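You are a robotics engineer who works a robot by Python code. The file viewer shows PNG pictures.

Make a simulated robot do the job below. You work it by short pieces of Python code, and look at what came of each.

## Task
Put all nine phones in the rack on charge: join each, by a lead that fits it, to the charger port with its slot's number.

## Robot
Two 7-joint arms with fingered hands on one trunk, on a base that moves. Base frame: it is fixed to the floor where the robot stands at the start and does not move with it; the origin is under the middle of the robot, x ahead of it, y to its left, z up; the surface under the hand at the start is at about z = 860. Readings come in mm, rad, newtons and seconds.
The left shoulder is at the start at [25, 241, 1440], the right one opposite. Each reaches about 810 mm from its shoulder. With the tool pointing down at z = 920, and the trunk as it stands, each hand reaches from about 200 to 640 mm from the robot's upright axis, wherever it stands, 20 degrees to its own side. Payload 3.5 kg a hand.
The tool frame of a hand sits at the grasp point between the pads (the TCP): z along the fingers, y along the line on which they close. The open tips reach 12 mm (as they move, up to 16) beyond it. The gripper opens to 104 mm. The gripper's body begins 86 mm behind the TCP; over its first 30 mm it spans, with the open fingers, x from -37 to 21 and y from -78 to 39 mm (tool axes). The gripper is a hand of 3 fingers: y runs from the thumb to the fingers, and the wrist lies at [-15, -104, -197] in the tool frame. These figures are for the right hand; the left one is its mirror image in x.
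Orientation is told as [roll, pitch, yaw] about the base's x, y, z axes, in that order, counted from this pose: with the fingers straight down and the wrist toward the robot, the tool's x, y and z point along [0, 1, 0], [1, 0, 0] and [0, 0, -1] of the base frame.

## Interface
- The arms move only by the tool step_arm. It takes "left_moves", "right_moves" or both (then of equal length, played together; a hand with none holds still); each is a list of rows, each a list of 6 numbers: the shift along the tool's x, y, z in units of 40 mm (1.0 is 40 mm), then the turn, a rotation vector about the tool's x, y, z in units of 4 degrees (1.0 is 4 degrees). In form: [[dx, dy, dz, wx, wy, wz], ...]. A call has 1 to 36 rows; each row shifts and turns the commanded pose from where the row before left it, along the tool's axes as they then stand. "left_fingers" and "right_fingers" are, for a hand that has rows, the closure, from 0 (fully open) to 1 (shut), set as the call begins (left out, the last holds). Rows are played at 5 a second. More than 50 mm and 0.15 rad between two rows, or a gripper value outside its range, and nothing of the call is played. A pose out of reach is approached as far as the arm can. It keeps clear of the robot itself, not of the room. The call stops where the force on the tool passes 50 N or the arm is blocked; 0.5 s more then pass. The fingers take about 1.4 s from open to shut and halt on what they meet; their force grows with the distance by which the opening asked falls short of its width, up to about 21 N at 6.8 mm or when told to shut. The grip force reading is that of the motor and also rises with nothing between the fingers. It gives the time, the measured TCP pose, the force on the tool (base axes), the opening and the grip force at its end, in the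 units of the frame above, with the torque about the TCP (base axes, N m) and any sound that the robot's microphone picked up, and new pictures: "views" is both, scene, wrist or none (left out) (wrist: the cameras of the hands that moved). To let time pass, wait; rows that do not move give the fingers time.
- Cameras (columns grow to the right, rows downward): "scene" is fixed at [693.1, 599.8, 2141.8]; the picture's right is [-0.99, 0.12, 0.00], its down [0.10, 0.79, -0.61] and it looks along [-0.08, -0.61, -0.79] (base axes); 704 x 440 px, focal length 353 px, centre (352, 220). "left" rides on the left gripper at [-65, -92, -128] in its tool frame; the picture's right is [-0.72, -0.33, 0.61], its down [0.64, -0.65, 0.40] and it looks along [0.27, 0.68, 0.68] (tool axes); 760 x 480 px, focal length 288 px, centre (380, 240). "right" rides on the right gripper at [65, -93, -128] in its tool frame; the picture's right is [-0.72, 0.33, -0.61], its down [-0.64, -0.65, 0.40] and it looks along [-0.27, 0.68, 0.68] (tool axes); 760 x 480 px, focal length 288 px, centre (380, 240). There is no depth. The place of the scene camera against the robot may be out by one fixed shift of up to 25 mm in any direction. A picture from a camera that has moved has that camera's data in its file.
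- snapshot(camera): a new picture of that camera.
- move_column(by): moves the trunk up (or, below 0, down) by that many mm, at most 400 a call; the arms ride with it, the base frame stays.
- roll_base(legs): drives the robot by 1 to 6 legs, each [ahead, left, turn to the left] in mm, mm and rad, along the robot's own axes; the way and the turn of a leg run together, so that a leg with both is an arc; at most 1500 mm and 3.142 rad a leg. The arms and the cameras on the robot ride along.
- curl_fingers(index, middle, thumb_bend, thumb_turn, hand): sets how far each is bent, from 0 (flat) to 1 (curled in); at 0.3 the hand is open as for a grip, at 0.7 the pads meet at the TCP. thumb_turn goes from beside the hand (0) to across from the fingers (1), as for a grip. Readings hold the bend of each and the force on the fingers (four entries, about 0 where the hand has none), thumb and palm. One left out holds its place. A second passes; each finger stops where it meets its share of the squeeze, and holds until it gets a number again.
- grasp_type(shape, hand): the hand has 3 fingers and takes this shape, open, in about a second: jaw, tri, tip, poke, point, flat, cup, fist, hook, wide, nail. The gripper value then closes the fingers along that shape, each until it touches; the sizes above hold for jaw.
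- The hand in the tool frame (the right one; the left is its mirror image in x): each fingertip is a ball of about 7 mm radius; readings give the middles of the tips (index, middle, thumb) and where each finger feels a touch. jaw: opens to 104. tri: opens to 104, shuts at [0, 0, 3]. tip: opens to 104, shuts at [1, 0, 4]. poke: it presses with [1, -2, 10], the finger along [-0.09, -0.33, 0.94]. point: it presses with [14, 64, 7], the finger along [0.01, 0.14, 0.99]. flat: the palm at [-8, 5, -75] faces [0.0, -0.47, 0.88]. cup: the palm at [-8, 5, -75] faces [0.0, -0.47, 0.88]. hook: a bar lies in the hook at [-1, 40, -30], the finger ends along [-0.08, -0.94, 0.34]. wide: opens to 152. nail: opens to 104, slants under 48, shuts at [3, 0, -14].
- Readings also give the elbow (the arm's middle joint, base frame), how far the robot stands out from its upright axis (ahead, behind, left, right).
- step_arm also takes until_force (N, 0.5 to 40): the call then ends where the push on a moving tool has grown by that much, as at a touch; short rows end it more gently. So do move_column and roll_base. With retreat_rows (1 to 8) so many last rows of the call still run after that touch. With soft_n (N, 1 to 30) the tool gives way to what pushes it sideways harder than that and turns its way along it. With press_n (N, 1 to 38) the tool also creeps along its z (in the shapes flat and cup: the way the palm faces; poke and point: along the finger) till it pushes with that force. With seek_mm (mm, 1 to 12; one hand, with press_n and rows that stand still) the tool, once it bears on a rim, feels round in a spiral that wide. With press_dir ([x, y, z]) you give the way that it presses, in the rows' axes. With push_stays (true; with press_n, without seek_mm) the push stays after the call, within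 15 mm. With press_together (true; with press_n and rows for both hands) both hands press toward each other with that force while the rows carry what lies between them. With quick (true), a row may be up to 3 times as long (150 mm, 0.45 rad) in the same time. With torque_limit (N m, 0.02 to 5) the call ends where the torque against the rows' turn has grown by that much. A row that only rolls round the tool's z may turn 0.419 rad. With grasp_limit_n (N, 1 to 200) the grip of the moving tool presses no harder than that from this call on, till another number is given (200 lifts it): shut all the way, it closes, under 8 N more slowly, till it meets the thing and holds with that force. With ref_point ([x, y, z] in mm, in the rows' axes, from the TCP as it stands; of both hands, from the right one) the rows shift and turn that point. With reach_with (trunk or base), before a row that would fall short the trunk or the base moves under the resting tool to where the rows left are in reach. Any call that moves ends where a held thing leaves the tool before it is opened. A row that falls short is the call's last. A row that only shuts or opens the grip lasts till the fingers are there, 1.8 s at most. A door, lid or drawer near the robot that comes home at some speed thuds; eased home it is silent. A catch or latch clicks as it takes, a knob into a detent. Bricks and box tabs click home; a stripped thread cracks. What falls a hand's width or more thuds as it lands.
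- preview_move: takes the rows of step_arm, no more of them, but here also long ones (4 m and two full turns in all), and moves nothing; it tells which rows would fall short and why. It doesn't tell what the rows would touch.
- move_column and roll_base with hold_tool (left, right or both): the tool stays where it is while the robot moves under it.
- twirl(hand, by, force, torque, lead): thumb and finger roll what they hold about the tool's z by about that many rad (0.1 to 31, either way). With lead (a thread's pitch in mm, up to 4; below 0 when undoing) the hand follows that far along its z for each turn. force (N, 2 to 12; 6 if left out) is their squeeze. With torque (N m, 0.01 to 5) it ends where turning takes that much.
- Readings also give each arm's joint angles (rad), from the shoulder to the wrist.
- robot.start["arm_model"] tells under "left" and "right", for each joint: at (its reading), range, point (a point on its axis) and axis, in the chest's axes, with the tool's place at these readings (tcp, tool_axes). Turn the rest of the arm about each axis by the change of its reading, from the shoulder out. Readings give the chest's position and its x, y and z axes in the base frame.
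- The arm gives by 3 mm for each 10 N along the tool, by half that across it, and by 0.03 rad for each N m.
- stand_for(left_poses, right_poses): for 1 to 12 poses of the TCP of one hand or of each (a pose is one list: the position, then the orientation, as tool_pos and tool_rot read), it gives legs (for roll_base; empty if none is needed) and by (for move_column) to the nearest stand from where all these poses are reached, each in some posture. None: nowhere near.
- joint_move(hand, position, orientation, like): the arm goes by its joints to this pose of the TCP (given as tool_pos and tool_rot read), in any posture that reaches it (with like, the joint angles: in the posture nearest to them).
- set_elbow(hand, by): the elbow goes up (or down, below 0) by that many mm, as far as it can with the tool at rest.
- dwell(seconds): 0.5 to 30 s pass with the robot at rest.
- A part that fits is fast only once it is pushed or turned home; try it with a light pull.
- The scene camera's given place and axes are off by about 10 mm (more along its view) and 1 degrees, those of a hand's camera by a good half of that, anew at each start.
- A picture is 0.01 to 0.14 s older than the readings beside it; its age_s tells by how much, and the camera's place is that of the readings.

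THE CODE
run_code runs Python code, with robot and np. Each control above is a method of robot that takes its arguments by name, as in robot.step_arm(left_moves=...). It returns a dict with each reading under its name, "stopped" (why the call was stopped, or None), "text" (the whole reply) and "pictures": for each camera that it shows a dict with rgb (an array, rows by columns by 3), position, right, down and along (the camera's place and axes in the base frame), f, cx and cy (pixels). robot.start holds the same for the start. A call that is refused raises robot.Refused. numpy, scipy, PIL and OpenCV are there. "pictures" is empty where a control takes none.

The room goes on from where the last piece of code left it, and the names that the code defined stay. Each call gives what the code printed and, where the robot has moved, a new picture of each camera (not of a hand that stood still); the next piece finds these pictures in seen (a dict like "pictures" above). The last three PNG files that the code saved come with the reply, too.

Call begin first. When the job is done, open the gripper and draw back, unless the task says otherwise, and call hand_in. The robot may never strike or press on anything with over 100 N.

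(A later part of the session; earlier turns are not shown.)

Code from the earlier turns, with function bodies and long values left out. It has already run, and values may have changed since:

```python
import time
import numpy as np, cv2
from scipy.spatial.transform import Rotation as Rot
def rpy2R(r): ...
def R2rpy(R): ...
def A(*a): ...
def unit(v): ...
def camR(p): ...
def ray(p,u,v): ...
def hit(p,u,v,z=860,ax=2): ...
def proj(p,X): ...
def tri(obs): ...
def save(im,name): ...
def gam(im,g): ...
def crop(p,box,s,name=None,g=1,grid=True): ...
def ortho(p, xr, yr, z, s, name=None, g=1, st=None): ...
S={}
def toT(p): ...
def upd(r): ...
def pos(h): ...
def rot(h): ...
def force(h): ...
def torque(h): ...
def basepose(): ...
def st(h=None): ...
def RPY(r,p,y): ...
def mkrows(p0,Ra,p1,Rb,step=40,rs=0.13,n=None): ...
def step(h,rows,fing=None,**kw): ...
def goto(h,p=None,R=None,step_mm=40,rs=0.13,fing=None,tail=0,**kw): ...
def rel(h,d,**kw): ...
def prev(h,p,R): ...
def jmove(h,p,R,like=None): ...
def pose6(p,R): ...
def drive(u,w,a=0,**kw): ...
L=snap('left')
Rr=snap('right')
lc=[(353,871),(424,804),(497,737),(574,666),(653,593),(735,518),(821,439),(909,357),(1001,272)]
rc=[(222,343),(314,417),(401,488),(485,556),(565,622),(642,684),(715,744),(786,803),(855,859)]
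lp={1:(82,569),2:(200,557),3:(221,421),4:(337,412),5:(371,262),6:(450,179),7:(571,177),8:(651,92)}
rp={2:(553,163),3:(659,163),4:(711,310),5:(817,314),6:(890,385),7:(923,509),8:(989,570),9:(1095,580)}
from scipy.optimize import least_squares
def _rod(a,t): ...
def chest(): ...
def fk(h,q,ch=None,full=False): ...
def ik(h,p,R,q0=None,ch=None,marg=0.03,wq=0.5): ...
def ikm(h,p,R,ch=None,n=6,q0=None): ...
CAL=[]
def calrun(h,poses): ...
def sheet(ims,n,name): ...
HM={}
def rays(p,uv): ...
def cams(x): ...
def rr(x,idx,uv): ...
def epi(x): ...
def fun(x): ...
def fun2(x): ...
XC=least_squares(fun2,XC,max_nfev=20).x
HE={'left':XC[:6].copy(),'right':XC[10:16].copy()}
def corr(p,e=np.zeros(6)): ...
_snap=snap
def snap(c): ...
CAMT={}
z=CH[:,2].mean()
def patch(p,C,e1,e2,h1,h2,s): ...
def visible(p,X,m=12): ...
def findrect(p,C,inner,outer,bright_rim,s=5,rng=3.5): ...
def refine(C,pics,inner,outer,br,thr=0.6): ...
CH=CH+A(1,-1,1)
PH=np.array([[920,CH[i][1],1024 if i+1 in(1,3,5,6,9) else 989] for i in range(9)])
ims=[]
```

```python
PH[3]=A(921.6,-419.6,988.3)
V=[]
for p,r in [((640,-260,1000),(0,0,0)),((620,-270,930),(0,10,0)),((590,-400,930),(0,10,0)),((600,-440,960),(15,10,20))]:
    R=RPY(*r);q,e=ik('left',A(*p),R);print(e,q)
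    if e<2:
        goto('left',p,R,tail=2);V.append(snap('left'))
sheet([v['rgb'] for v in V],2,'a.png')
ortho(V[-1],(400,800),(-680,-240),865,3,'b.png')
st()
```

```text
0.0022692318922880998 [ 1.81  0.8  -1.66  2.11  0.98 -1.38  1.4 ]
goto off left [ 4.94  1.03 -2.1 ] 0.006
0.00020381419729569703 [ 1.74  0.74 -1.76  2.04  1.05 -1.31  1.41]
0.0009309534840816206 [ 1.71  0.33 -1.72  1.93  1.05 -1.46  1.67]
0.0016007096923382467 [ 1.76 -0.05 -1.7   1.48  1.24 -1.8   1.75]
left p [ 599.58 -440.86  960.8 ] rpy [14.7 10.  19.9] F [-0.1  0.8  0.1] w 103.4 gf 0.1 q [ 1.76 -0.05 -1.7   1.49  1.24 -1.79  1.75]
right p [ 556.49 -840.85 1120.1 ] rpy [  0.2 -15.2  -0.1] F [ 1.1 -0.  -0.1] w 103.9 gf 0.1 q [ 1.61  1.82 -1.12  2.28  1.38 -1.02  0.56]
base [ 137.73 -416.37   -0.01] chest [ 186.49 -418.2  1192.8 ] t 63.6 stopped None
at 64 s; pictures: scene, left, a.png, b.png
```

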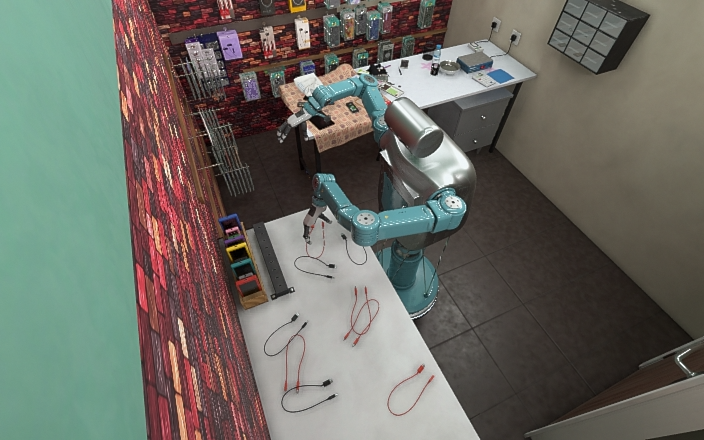

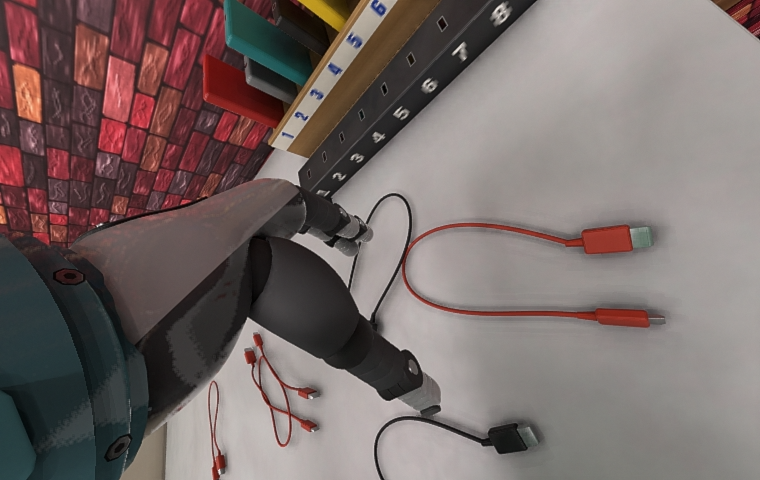

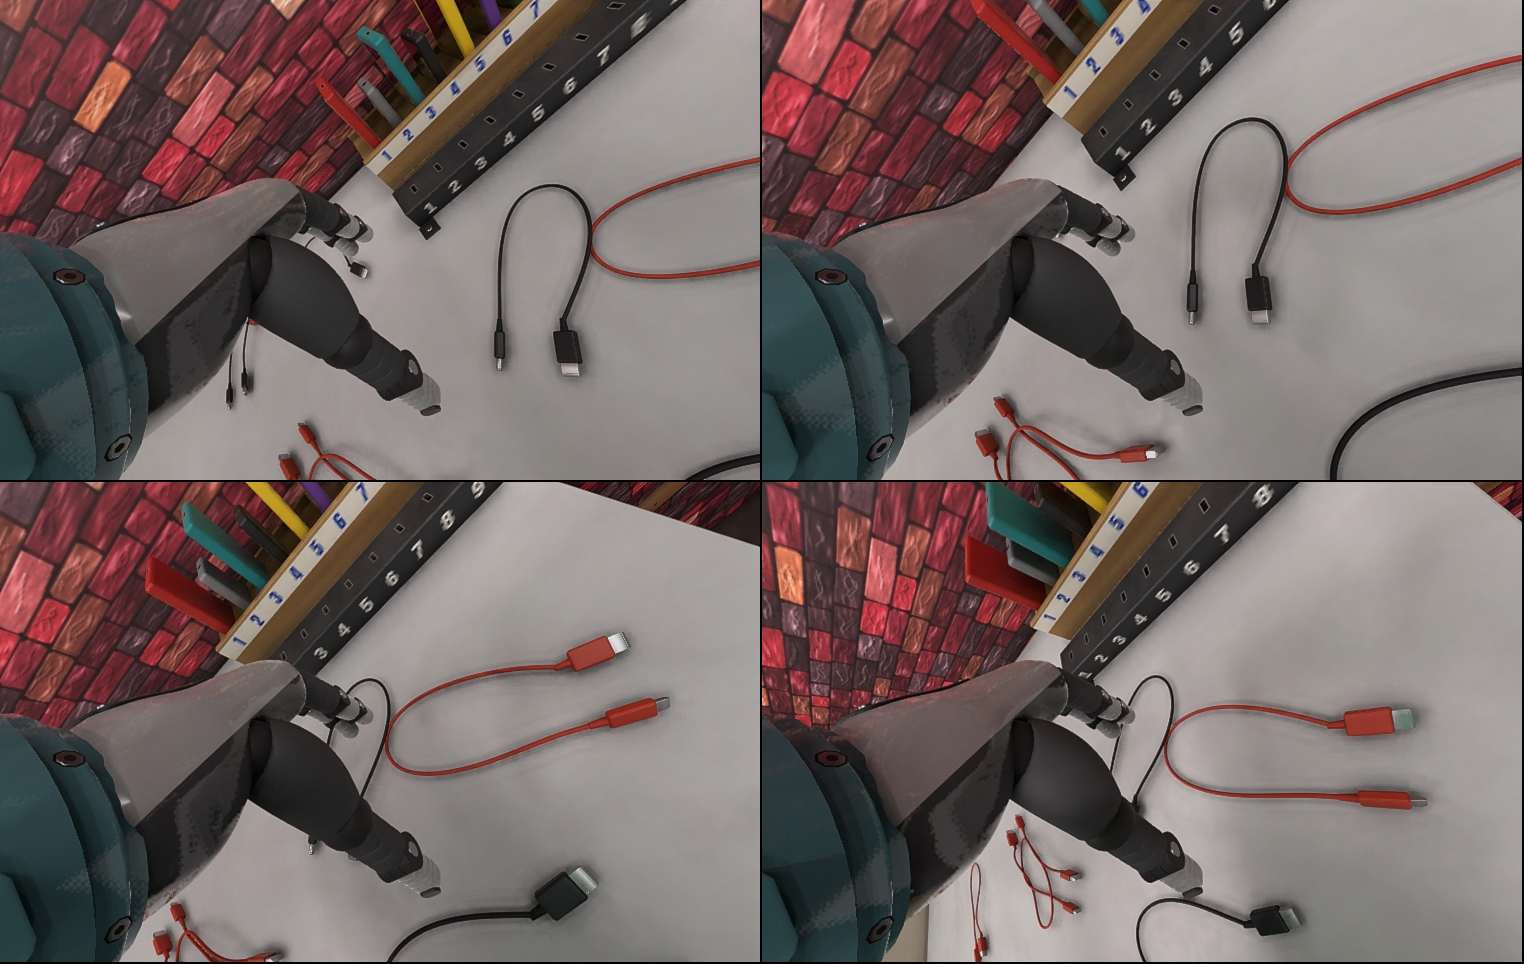

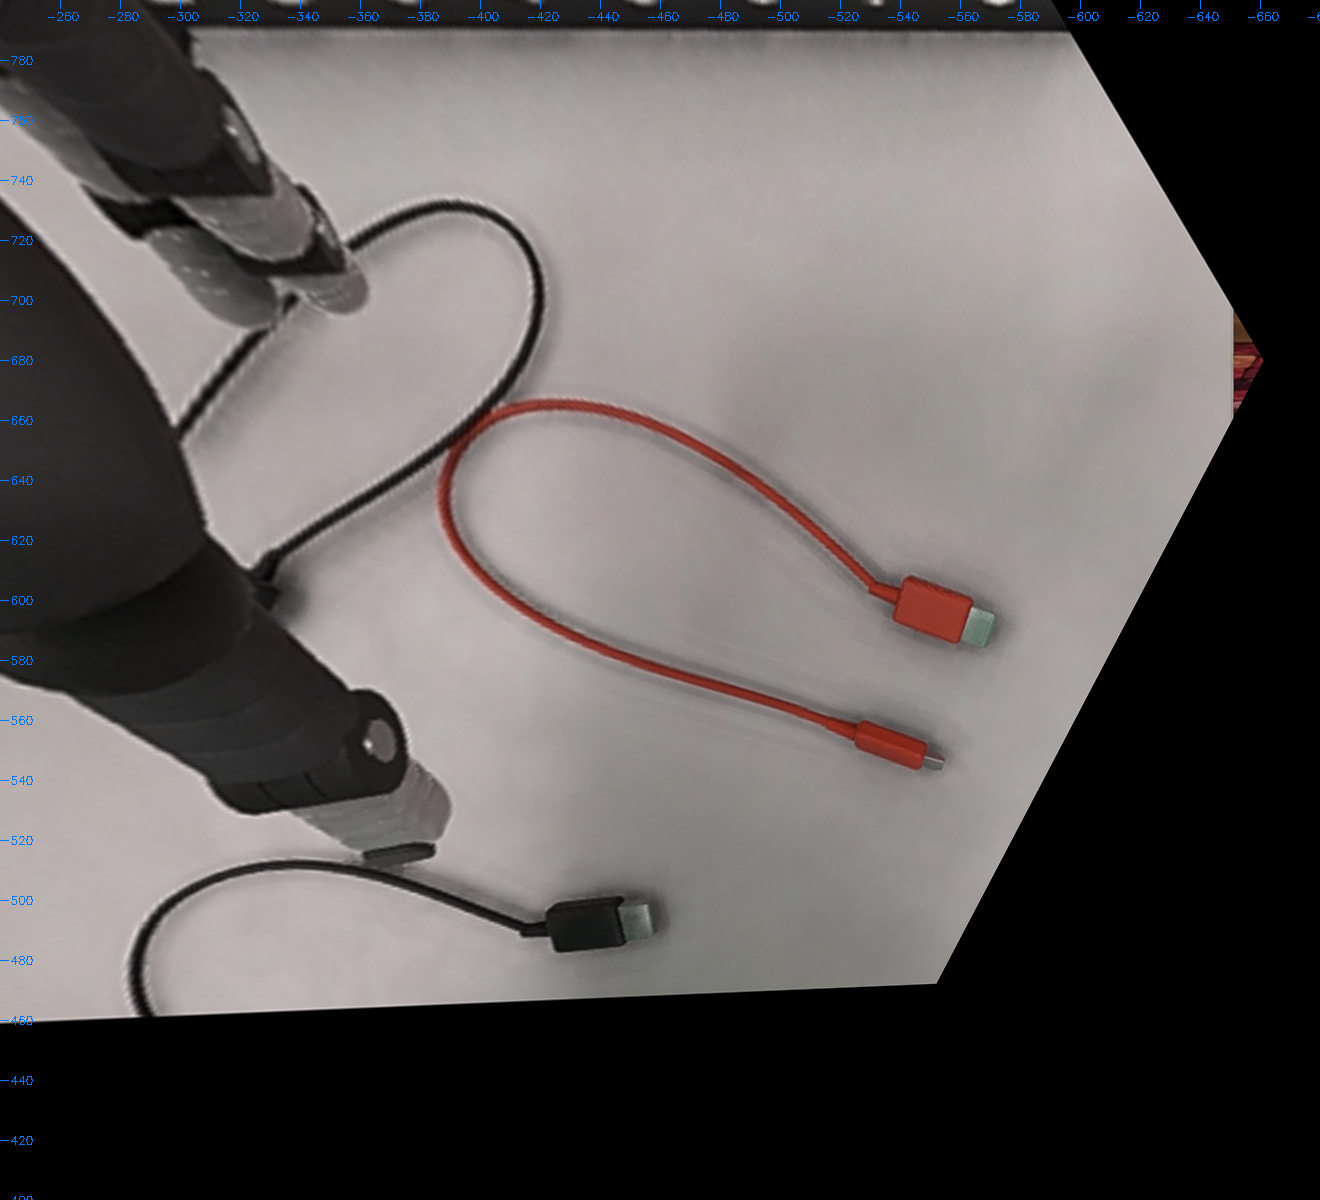

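```python
crop(V[1],(400,250,540,340),7,'c.png',g=0.7)
goto('left',(620,-290,1050),RPY(0,0,0))
goto('right',(620,-560,1080),RPY(0,0,0))
ims=[]
for sh in ('tip','nail','tri'):
    r=upd(robot.grasp_type(shape=sh,hand='right'))
    print(sh,S['right_grip_width'],S['right_bend'],S['right_fingertips'])
    for f in (0.6,0.75,0.85,0.92):
        step('right',[[0]*6]*2,f)
        print(f,S['right_grip_width'],S['right_bend'],S['right_fingertips'])
    step('right',[[0]*6]*2,0.85)
    a=snap('left');b=snap('right');ims+=[a['rgb'],b['rgb']]
sheet(ims,2,'a.png')
```

```text
tip 98.0 [0.31, 0.9, 0.3, 0.97] [[0.1, 57.2, 1.7], [-8.8, -4.3, -43.1], [-0.4, -58.9, 2.1]]
0.6 42.4 [0.54, 0.93, 0.53, 1.0] [[-0.7, 27.9, 3.7], [-9.1, -3.8, -47.0], [-0.3, -29.7, 3.2]]
0.75 24.3 [0.6, 0.93, 0.61, 1.0] [[-0.9, 18.9, 4.7], [-8.4, -3.8, -48.3], [-0.3, -20.0, 3.0]]
0.85 13.4 [0.64, 0.93, 0.65, 1.0] [[-0.3, 14.2, 4.6], [-9.3, -3.5, -47.7], [-0.2, -15.5, 3.0]]
0.92 10.7 [0.71, 0.96, 0.67, 1.0] [[1.6, 6.1, 1.4], [-9.0, -2.8, -51.0], [0.9, -5.7, 0.2]]
nail 97.8 [0.33, 0.93, 0.32, 0.98] [[-0.5, 53.3, 4.3], [-9.3, -4.2, -47.2], [0.3, -58.1, 2.3]]
0.6 41.9 [0.63, 0.93, 0.42, 1.0] [[0.7, 28.0, -13.7], [-9.3, -4.2, -47.2], [0.9, -28.2, -14.9]]
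0.75 25.5 [0.71, 0.93, 0.5, 1.0] [[2.3, 20.2, -13.7], [-9.3, -4.2, -47.2], [1.8, -20.1, -15.5]]
0.85 14.7 [0.73, 0.93, 0.5, 1.0] [[3.2, 13.7, -13.6], [-9.3, -4.0, -47.8], [2.9, -14.6, -15.1]]
0.92 8.5 [0.74, 0.93, 0.5, 1.0] [[2.9, 11.7, -13.3], [-9.0, -4.1, -46.5], [3.4, -11.3, -14.9]]
tri 96.7 [0.31, 0.36, 0.22, 0.97] [[6.6, 57.0, 3.1], [-8.8, 51.2, 4.7], [1.3, -58.3, 1.7]]
0.6 40.0 [0.54, 0.54, 0.56, 1.0] [[8.1, 27.4, 4.0], [-9.0, 27.1, 4.5], [-1.0, -29.1, 3.6]]
0.75 24.8 [0.6, 0.6, 0.6, 1.0] [[8.9, 20.2, 3.5], [-9.3, 20.4, 4.1], [0.6, -20.9, 3.0]]
0.85 15.8 [0.64, 0.65, 0.64, 1.0] [[7.8, 15.0, 3.8], [-8.2, 13.9, 4.9], [0.8, -15.3, 3.3]]
0.92 7.7 [0.67, 0.67, 0.67, 1.0] [[8.7, 11.3, 3.3], [-9.3, 11.1, 3.6], [0.3, -12.0, 3.1]]
at 95 s; pictures: scene, right, left, c.png, a.png
```

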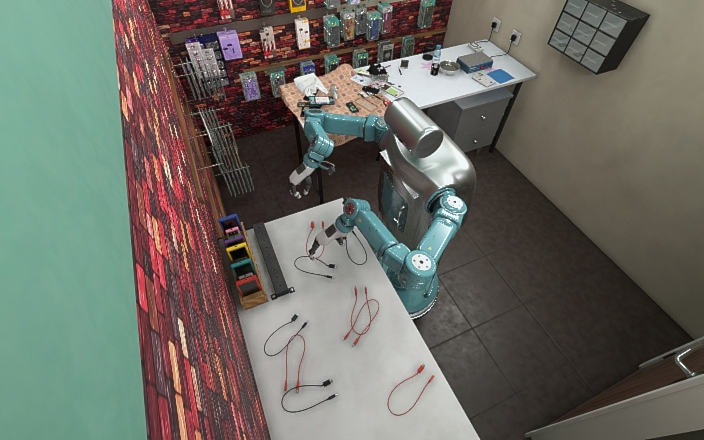

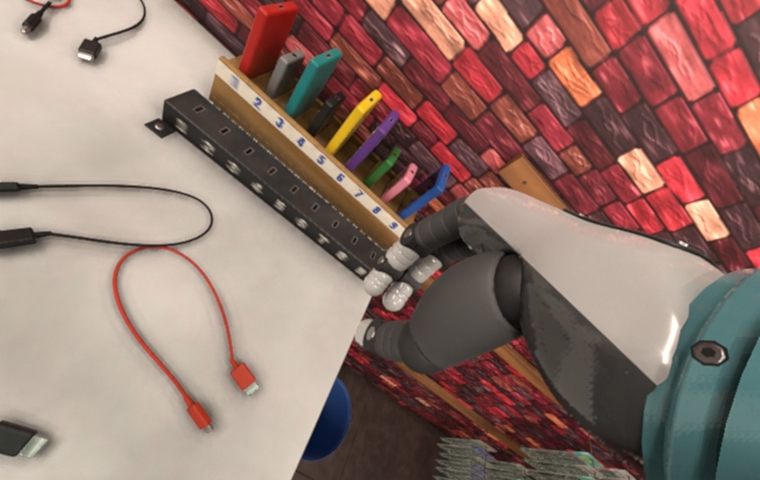

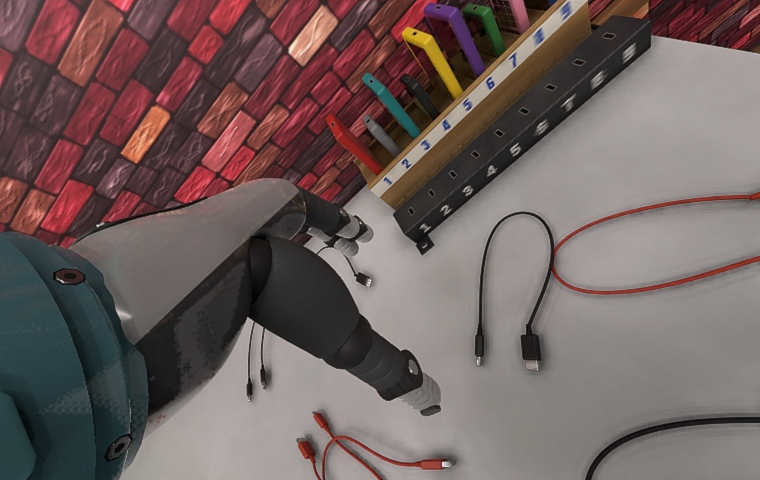

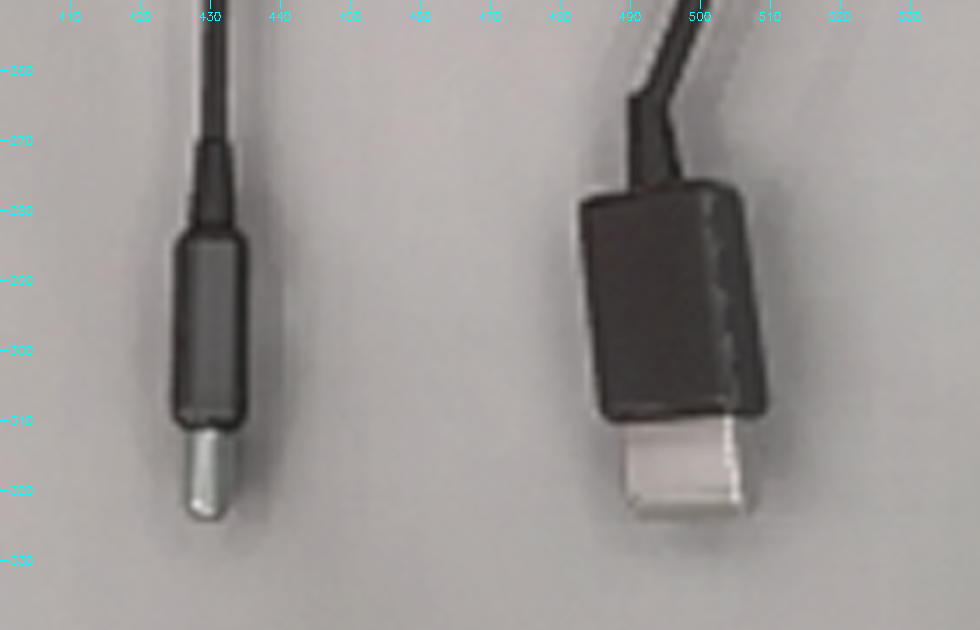

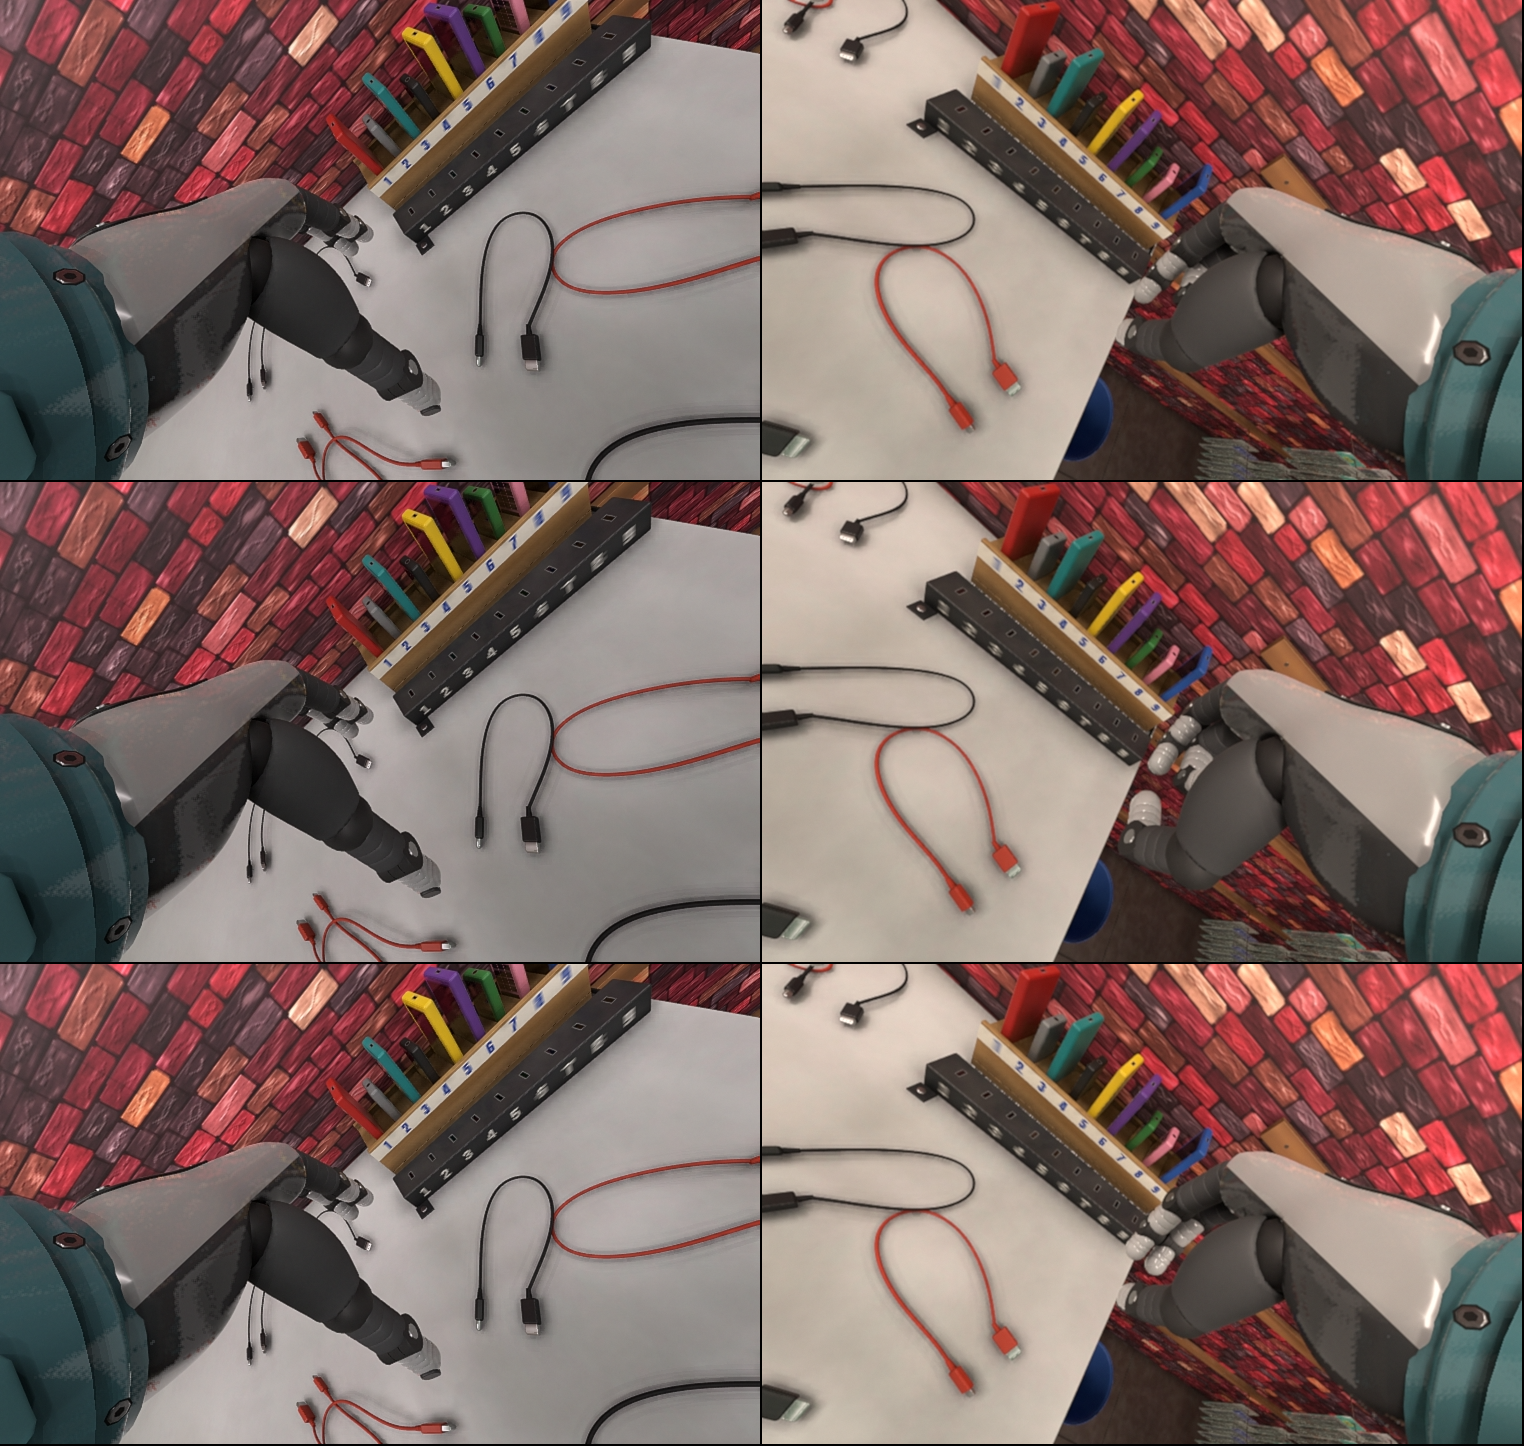

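```python
goto('left',(640,-230,1020),RPY(-15,-5,-10))
goto('right',(660,-450,960),RPY(0,0,0))
ims=[]
for sh in ('tip','nail','jaw'):
    r=upd(robot.grasp_type(shape=sh,hand='right'))
    step('right',[[0]*6]*3,0.85)
    print(sh,S['right_grip_width'],S['right_bend'],S['right_fingertips'])
    a=snap('left');u,v=proj(a,pos('right')+A(-20,0,40));ims+=[crop(a,(u-110,v-110,u+110,v+110),2.4,g=0.7)]
sheet(ims,3,'a.png');st()
```

```text
tip 13.8 [0.63, 0.93, 0.65, 1.0] [[0.5, 14.8, 3.8], [-8.8, -3.0, -47.1], [-0.4, -15.3, 2.9]]
nail 15.3 [0.73, 0.93, 0.5, 1.0] [[2.7, 15.0, -13.5], [-9.1, -3.5, -46.9], [1.9, -16.1, -15.0]]
jaw 12.5 [0.64, 0.64, 0.65, 1.0] [[6.3, 14.7, 4.6], [-11.4, 14.7, 4.1], [-0.6, -15.9, 3.5]]
left p [ 638.78 -230.99 1017.9 ] rpy [-14.7  -4.7 -10.4] F [ 0.   0.  -0.4] w 103.4 gf 0.0 q [ 1.77  1.11 -1.62  2.15  1.12 -0.94  1.1 ]
right p [ 662.35 -450.35  961.  ] rpy [ 0.2 -0.2 -0.3] F [ 0.  -0.9  0.2] w 12.5 gf 0.1 q [ 1.5   0.35 -1.43  1.81  0.75 -1.58  1.41]
base [ 137.73 -416.37   -0.01] chest [ 186.66 -418.35 1190.8 ] t 107.0 stopped None
at 107 s; pictures: scene, right, left, a.png
```

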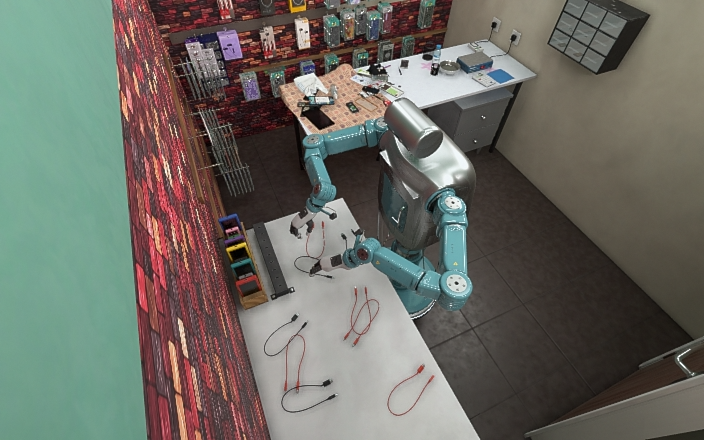

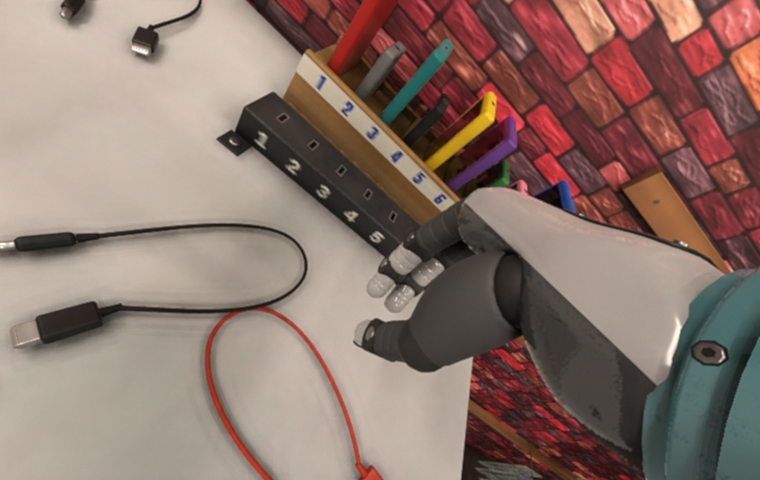

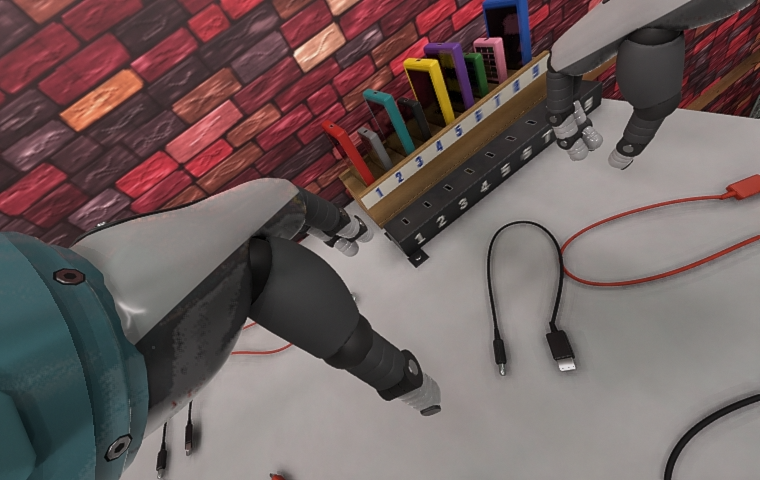

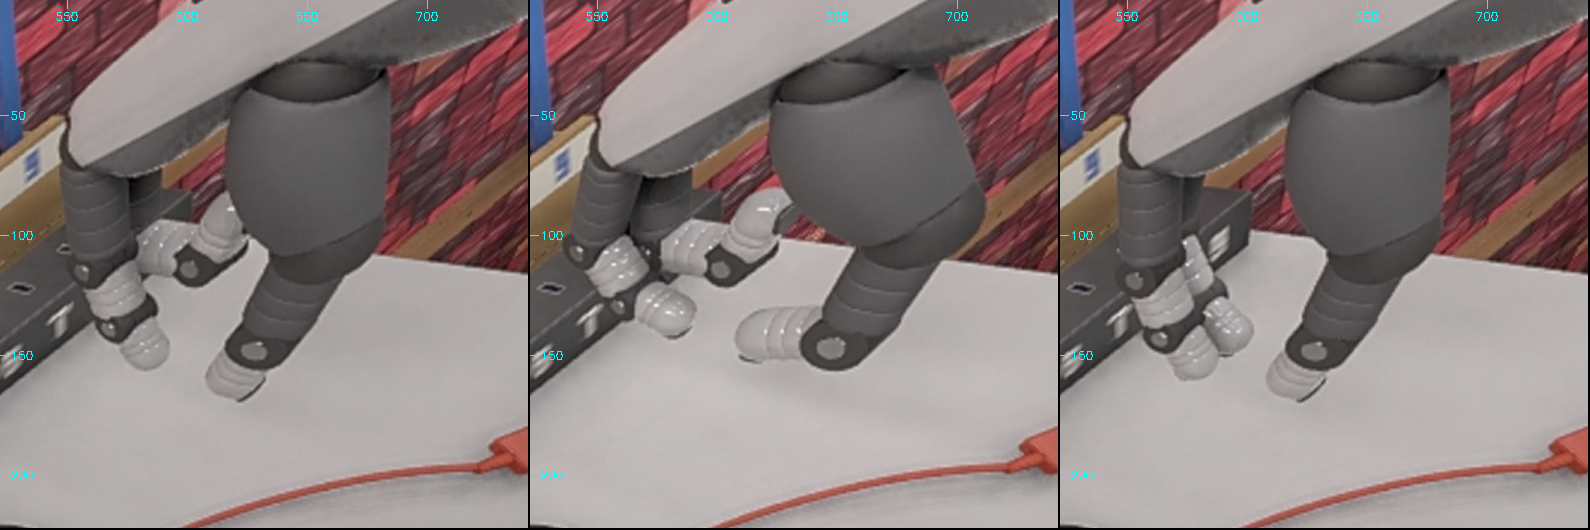

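```python
goto('right',(600,-700,1080),RPY(0,0,0))
sheet([crop(V[2],(550,135,680,255),6,g=0.8),crop(V[3],(555,215,685,335),6,g=0.8)],2,'a.png')
sheet([crop(V[2],(520,370,610,450),8,g=0.6),crop(V[3],(470,400,560,480),8,g=0.6)],2,'b.png')
```

```text
at 109 s; pictures: scene, right, a.png, b.png
```

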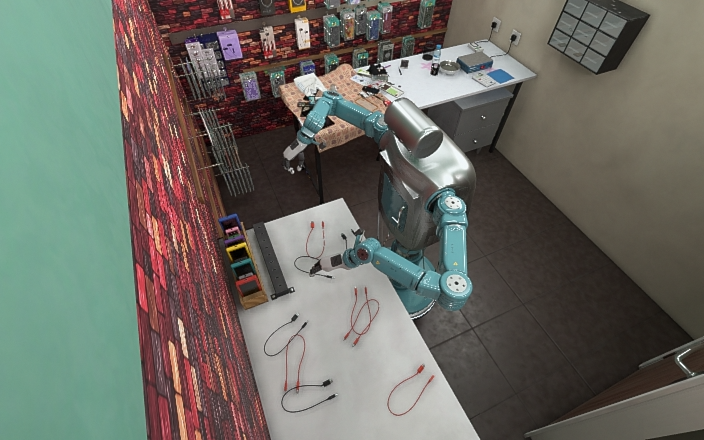

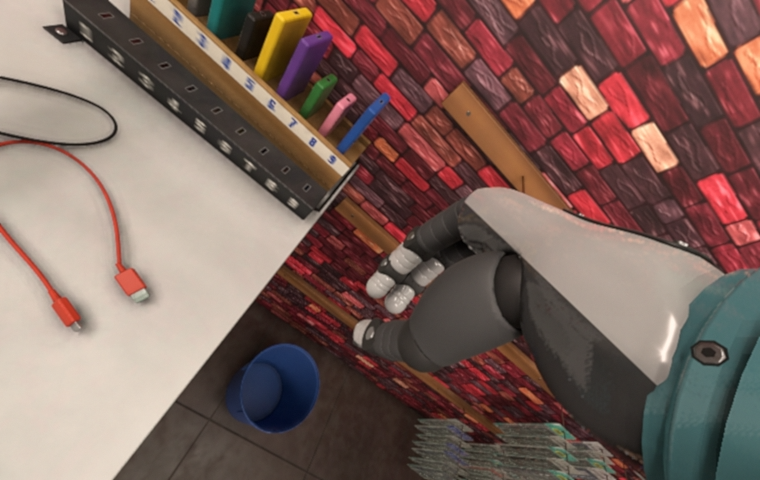

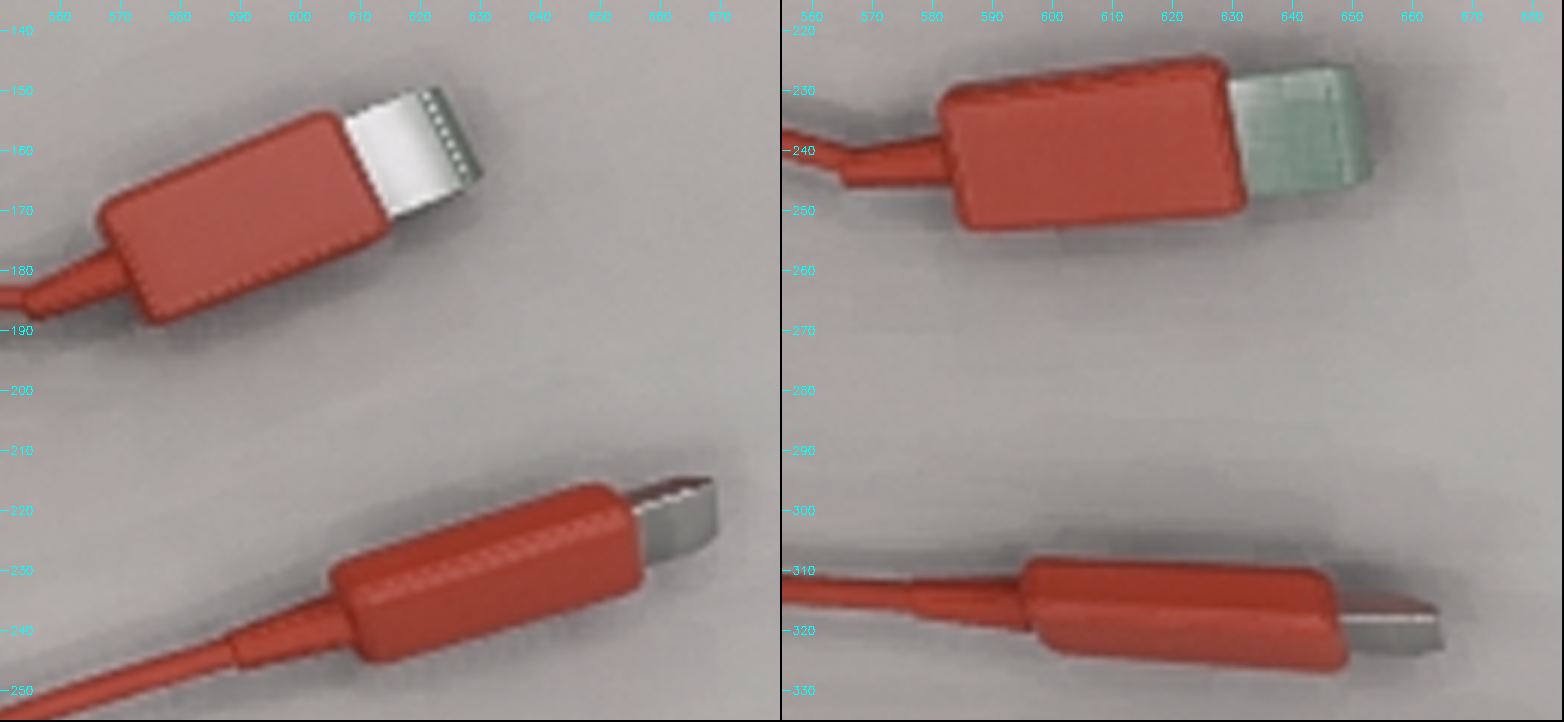

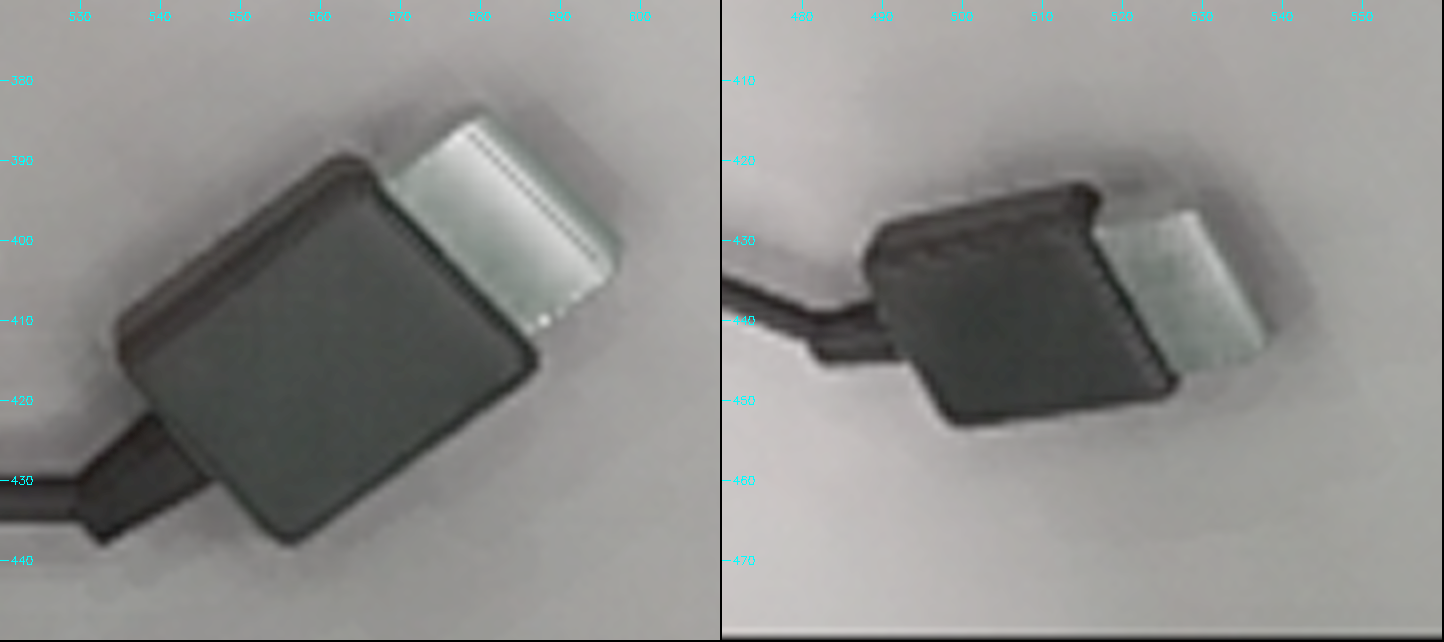

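```python
lib = r'''
DIM={'A':dict(L=23.,W=16.,T=8.,r=1.5,l=12.,w=12.,t=4.5,bl=9.,b0=2.4,b1=1.7),
     'C':dict(L=23.,W=12.,T=6.5,r=1.5,l=7.,w=8.3,t=2.5,bl=9.,b0=2.4,b1=1.7),
     'B':dict(L=23.,W=9.,T=9.,r=1.2,l=9.,w=4.5,t=4.5,bl=9.,b0=2.4,b1=1.7)}
_d=np.array([unit((i,j,k)) for i in (0,.45,1) for j in (0,.45,1) for k in (0,.45,1) if max(i,j,k)==1])
_an=np.linspace(0,2*np.pi,20,endpoint=False)
def circ(x,r): return np.c_[np.full(20,x),r*np.cos(_an),r*np.sin(_an)]
def parts(kind,D=None):
    D=D or DIM[kind];L,W,T,r,l,w,t=[D[k] for k in 'L W T r l w t'.split()]
    if kind=='B':
        body=np.vstack([circ(x,rr) for x,rr in [(0,W/2-r),(-.3*r,W/2-.3*r),(-r,W/2),(-L+r,W/2),(-L+.3*r,W/2-.3*r),(-L,W/2-r)]])
        tip=np.vstack([circ(0,w/2),circ(l-1.2,w/2),circ(l,w/2-.7)])
    else:
        body=np.vstack([(A(L/2-r,W/2-r,T/2-r)+r*_d)*A(i,j,k) for i in(-1,1) for j in(-1,1) for k in(-1,1)])-A(L/2,0,0)
        tip=np.array([(x,j*(w/2-c),k*(t/2-c)) for x,c in((0,0),(l-1.5,0),(l,.6)) for j in(-1,1) for k in(-1,1)])
    boot=np.vstack([circ(-L+.2,D['b0']),circ(-L-D['bl'],D['b1'])])
    return body,tip,boot
def hull(uv): return uv[cv2.convexHull(uv.astype(np.float32),returnPoints=False)[:,0]]
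def sdf(uv,px):
    h=hull(uv);e=np.roll(h,-1,0)-h;n=np.c_[e[:,1],-e[:,0]];ln=np.linalg.norm(n,axis=1);ok=ln>1e-3;n=n[ok]/ln[ok,None];h=h[ok]
    if ((h.mean(0)-h)*n).sum()>0:n=-n
    return (px@n.T-(h*n).sum(1)).max(1)
def sig(x): return 1/(1+np.exp(np.clip(-x,-30,30)))
def alpha(p,col,box):
    x0,y0,x1,y1=box;im=p['rgb'][y0:y1,x0:x1].astype(float)
    if col=='red':
        d=im[...,0]-im[...,1];bg=np.percentile(d,25);fg=np.percentile(d[d>bg+35],45) if (d>bg+35).sum()>10 else bg+90
        return np.clip(((d-bg)/(fg-bg)-.5)*1.7+.5,0,1)
    g=im.mean(2);bg=np.percentile(g,70);k=g<0.5*bg;fg=np.percentile(g[k],55) if k.sum()>10 else 50
    return np.clip(((bg*.88-g)/(bg*.88-fg)-.5)*2+.5,0,1)
def frame(a,b):
    a=unit(a);b=unit(np.array(b,float)-a*(a@np.array(b,float)));return np.c_[a,b,np.cross(a,b)]
def viewT(p,h):
    # picture p with its camera expressed in the tool frame of hand h (as it stood at the picture)
    tp,tR=p['hands'][h];q=dict(p);q['position']=tR.T@(p['position']-tp)
    for k in('right','down','along'):q[k]=tR.T@p[k]
    return q
def fitplug(pics,kind,col,o,R,dims=(),occ=None,prior=(6,0.5),zfix=None,stages=(3,1.5,0.7,0.45),ret=False):
    D=dict(DIM[kind]);o=np.array(o,float);R=np.array(R,float);o0=o.copy();Ra=R.copy()
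    for sg in stages:
        data=[]
        for ip,p in enumerate(pics):
            b,t,bo=[proj(p,o+x@R.T) for x in parts(kind,D)];al=np.vstack([b,bo]);mg=3+3*sg
            x0,y0=np.maximum(np.floor(al.min(0)-mg-12),0).astype(int);x1,y1=np.minimum(np.ceil(al.max(0)+mg+12),(760,480)).astype(int)
            if x1-x0<8 or y1-y0<8:continue
            a=alpha(p,col,(x0,y0,x1,y1))
            xx,yy=np.meshgrid(np.arange(x0,x1),np.arange(y0,y1));px=np.c_[xx.ravel(),yy.ravel()].astype(float)
            if sg>0.6:a=cv2.GaussianBlur(a,(0,0),1.6*np.sqrt(sg**2-.45**2))
            sb=sdf(b,px);s0=np.minimum(sb,sdf(bo,px));k=abs(s0)<mg
            e=proj(p,o+R[:,0]*(-D['L']-D['bl']));k&=(np.linalg.norm(px-e,axis=1)>1.2*np.linalg.norm(proj(p,o+R[:,0]*(-D['L']-D['bl'])+3*p['right'])-e))|(sb<mg/2)
            k&=~((sdf(t,px)<1.0)&((sb<0)|(col!='red')))if ((p['position']-o)@R[:,0]>0) else ~((sdf(t,px)<1.0)&(sb>1.5)&(col!='red'))
            if occ is not None:k&=~occ(ip,p,px,o-R[:,0]*D['L']/2)
            data.append((p,px[k],a.ravel()[k]))
        def f(x):
            o2=o+x[:3];R2=R@Rot.from_rotvec(x[3:6]/20).as_matrix();D2=dict(D)
            for i,k in enumerate(dims):D2[k]=D[k]+x[6+i]
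            b,t,bo=parts(kind,D2);b=o2+b@R2.T;bo=o2+bo@R2.T;res=[]
            for p,px,a in data:
                r=sig(-np.minimum(sdf(proj(p,b),px),sdf(proj(p,bo),px))/sg)-a
                res.append(r/np.sqrt(1+(r/0.5)**2))
            res.append((o2-o0)/prior[0]);res.append(Rot.from_matrix(Ra.T@R2).as_rotvec()/prior[1]);res.append(x[6:]*.3)
            if zfix is not None:res.append([(b[:,2].min()-zfix)*5])
            return np.concatenate(res)
        def jac(x):
            f0=f(x);return np.array([(f(x+0.03*e)-f0)/0.03 for e in np.eye(len(x))]).T
        s=least_squares(f,np.zeros(6+len(dims)),jac=jac,max_nfev=12,x_scale=1.0);x=s.x
        o=o+x[:3];R=R@Rot.from_rotvec(x[3:6]/20).as_matrix()
        for i,k in enumerate(dims):D[k]+=x[6+i]
    rms=np.sqrt(np.mean(s.fun**2))
    return (o,R,rms,D) if dims else (o,R,rms)
def overlay(p,kind,o,R,size=420,span=32,g=0.7,D=None,pts=()):
    c=proj(p,o-R[:,0]*8);hw=span*p['f']/((o-p['position'])@p['along']);s=size/(2*hw);x0,y0=int(c[0]-hw),int(c[1]-hw);n=int(2*hw)
    im=crop(p,(x0,y0,x0+n,y0+n),s,g=g,grid=False)
    for x,colr in zip(parts(kind,D),((0,255,0),(0,90,255),(0,255,0))):
        h=(hull(proj(p,o+x@R.T))-(x0,y0))*s;cv2.polylines(im,[np.round(h*16).astype(np.int32)],True,colr,1,cv2.LINE_AA,4)
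    for X in pts:
        q=(proj(p,X)-(x0,y0))*s;cv2.drawMarker(im,(int(q[0]),int(q[1])),(255,0,255),cv2.MARKER_CROSS,10,1)
    cv2.putText(im,'%d %s'%(p.get('id',-1),p['cam']),(3,12),0,0.4,(255,255,0),1)
    return im
def snap(c):
    p=corr(_snap(c));p['hands']={h:(pos(h),rot(h)) for h in('left','right')};p['tips']={h:np.array(S[h+'_fingertips']) for h in('left','right')};return p
'''
open('lib3.py','w').write(lib); exec(lib)
t0=time.time()
Rv=snap('right')
ims=[]
for kind,col,o,R,pics in [('A','red',(593,-561,865),frame((-.25,-1,0),(1,0,0)),[V[2],V[3],Rv]),('C','red',(548,-547,867),frame((-.3,-1,0),(0,0,1)),[V[2],V[3],Rv])]:
    o,R,rms,D=fitplug(pics,kind,col,o,R,dims=('L','W','T','r'));print(kind,o,R.T,rms,D,time.time()-t0)
    ims+=[overlay(p,kind,o,R,D=D) for p in pics]
sheet(ims,3,'a.png')
```

```text
A [ 592.42 -561.57  867.31] [[-0.34 -0.94  0.  ]
 [ 0.91 -0.33  0.27]
 [-0.25  0.09  0.96]] 0.10303859215006761 {'L': np.float64(23.41568013385908), 'W': np.float64(15.487292826804012), 'T': np.float64(6.956765978278581), 'r': np.float64(1.9830362947907432), 'l': 12.0, 'w': 12.0, 't': 4.5, 'bl': 9.0, 'b0': 2.4, 'b1': 1.7} 3.6512491703033447
C [ 547.59 -548.12  866.47] [[-0.34 -0.94 -0.02]
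 [ 0.35 -0.14  0.93]
 [-0.87  0.31  0.38]] 0.11490904537443626 {'L': np.float64(24.319615955846263), 'W': np.float64(12.329167031095707), 'T': np.float64(7.589575397430684), 'r': np.float64(2.703291416365137), 'l': 7.0, 'w': 8.3, 't': 2.5, 'bl': 9.0, 'b0': 2.4, 'b1': 1.7} 6.486749649047852
at 109 s; pictures: a.png
```

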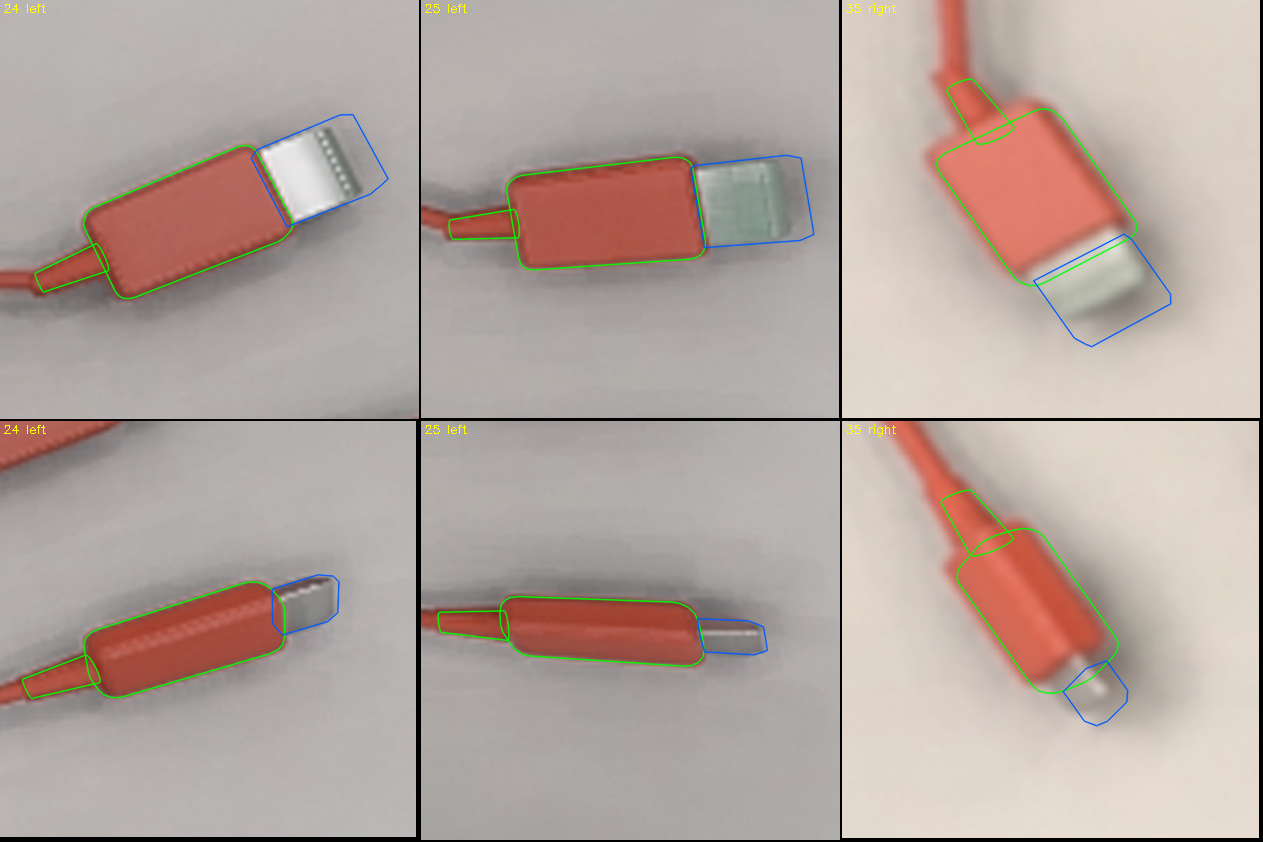

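```python
W1=[]
for h,p,r in [('right',(610,-660,1000),(0,5,0)),('right',(620,-610,930),(10,10,0)),('right',(660,-580,940),(-20,10,30))]:
    R=RPY(*r);q,e=ik(h,A(*p),R);print(e,q)
    if e<2: goto(h,p,R,tail=3);W1.append(snap(h))
goto('right',(600,-780,1080),RPY(0,0,0))
for h,p,r in [('left',(590,-400,930),(0,10,0)),('left',(600,-440,960),(15,10,20)),('left',(600,-490,930),(-20,0,0))]:
    R=RPY(*r);q,e=ik(h,A(*p),R);print(e,q)
    if e<2: goto(h,p,R,tail=3);W1.append(snap(h))
ims=[]
for kind,col,o,R,pics in [('A','red',(593,-561,865),frame((-.25,-1,0),(1,0,0)),W1),('C','red',(548,-547,867),frame((-.3,-1,0),(0,0,1)),W1)]:
    o,R,rms,D=fitplug(pics,kind,col,o,R,dims=('L','W','T','r'));print(kind,o,R.T,rms,D)
    ims+=[overlay(p,kind,o,R,D=D,size=300,span=26) for p in pics]
sheet(ims,len(W1),'a.png')
```

```text
0.00047855923068183695 [ 1.48  1.05 -1.23  2.18  1.06 -1.49  1.08]
0.0003895168964830772 [ 1.33  0.95 -1.29  2.06  1.01 -1.29  1.18]
goto off right [-3.91  0.54 -1.6 ] 0.004
0.0011406627398221252 [ 1.55  0.66 -1.51  1.92  0.89 -1.41  0.62]
0.0021652540850199994 [ 1.72  0.33 -1.74  1.93  1.04 -1.45  1.67]
0.0015514441774427542 [ 1.74 -0.05 -1.67  1.48  1.21 -1.82  1.74]
0.0021796139630546147 [ 1.55  0.25 -1.68  1.93  0.66 -1.31  1.94]
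A [ 593.06 -561.99  864.15] [[-0.35 -0.94  0.02]
 [ 0.92 -0.34  0.18]
 [-0.16  0.08  0.98]] 0.13826711222757948 {'L': np.float64(24.386968358542447), 'W': np.float64(15.968999592660898), 'T': np.float64(6.763817396614811), 'r': np.float64(3.048892387329775), 'l': 12.0, 'w': 12.0, 't': 4.5, 'bl': 9.0, 'b0': 2.4, 'b1': 1.7}
C [ 547.58 -548.37  862.3 ] [[-0.34 -0.94 -0.03]
 [ 0.43 -0.19  0.88]
 [-0.84  0.28  0.47]] 0.15298316353766891 {'L': np.float64(25.81082521889601), 'W': np.float64(15.180288375960169), 'T': np.float64(6.874022333826299), 'r': np.float64(4.161116747979936), 'l': 7.0, 'w': 8.3, 't': 2.5, 'bl': 9.0, 'b0': 2.4, 'b1': 1.7}
at 121 s; pictures: scene, right, left, a.png
```

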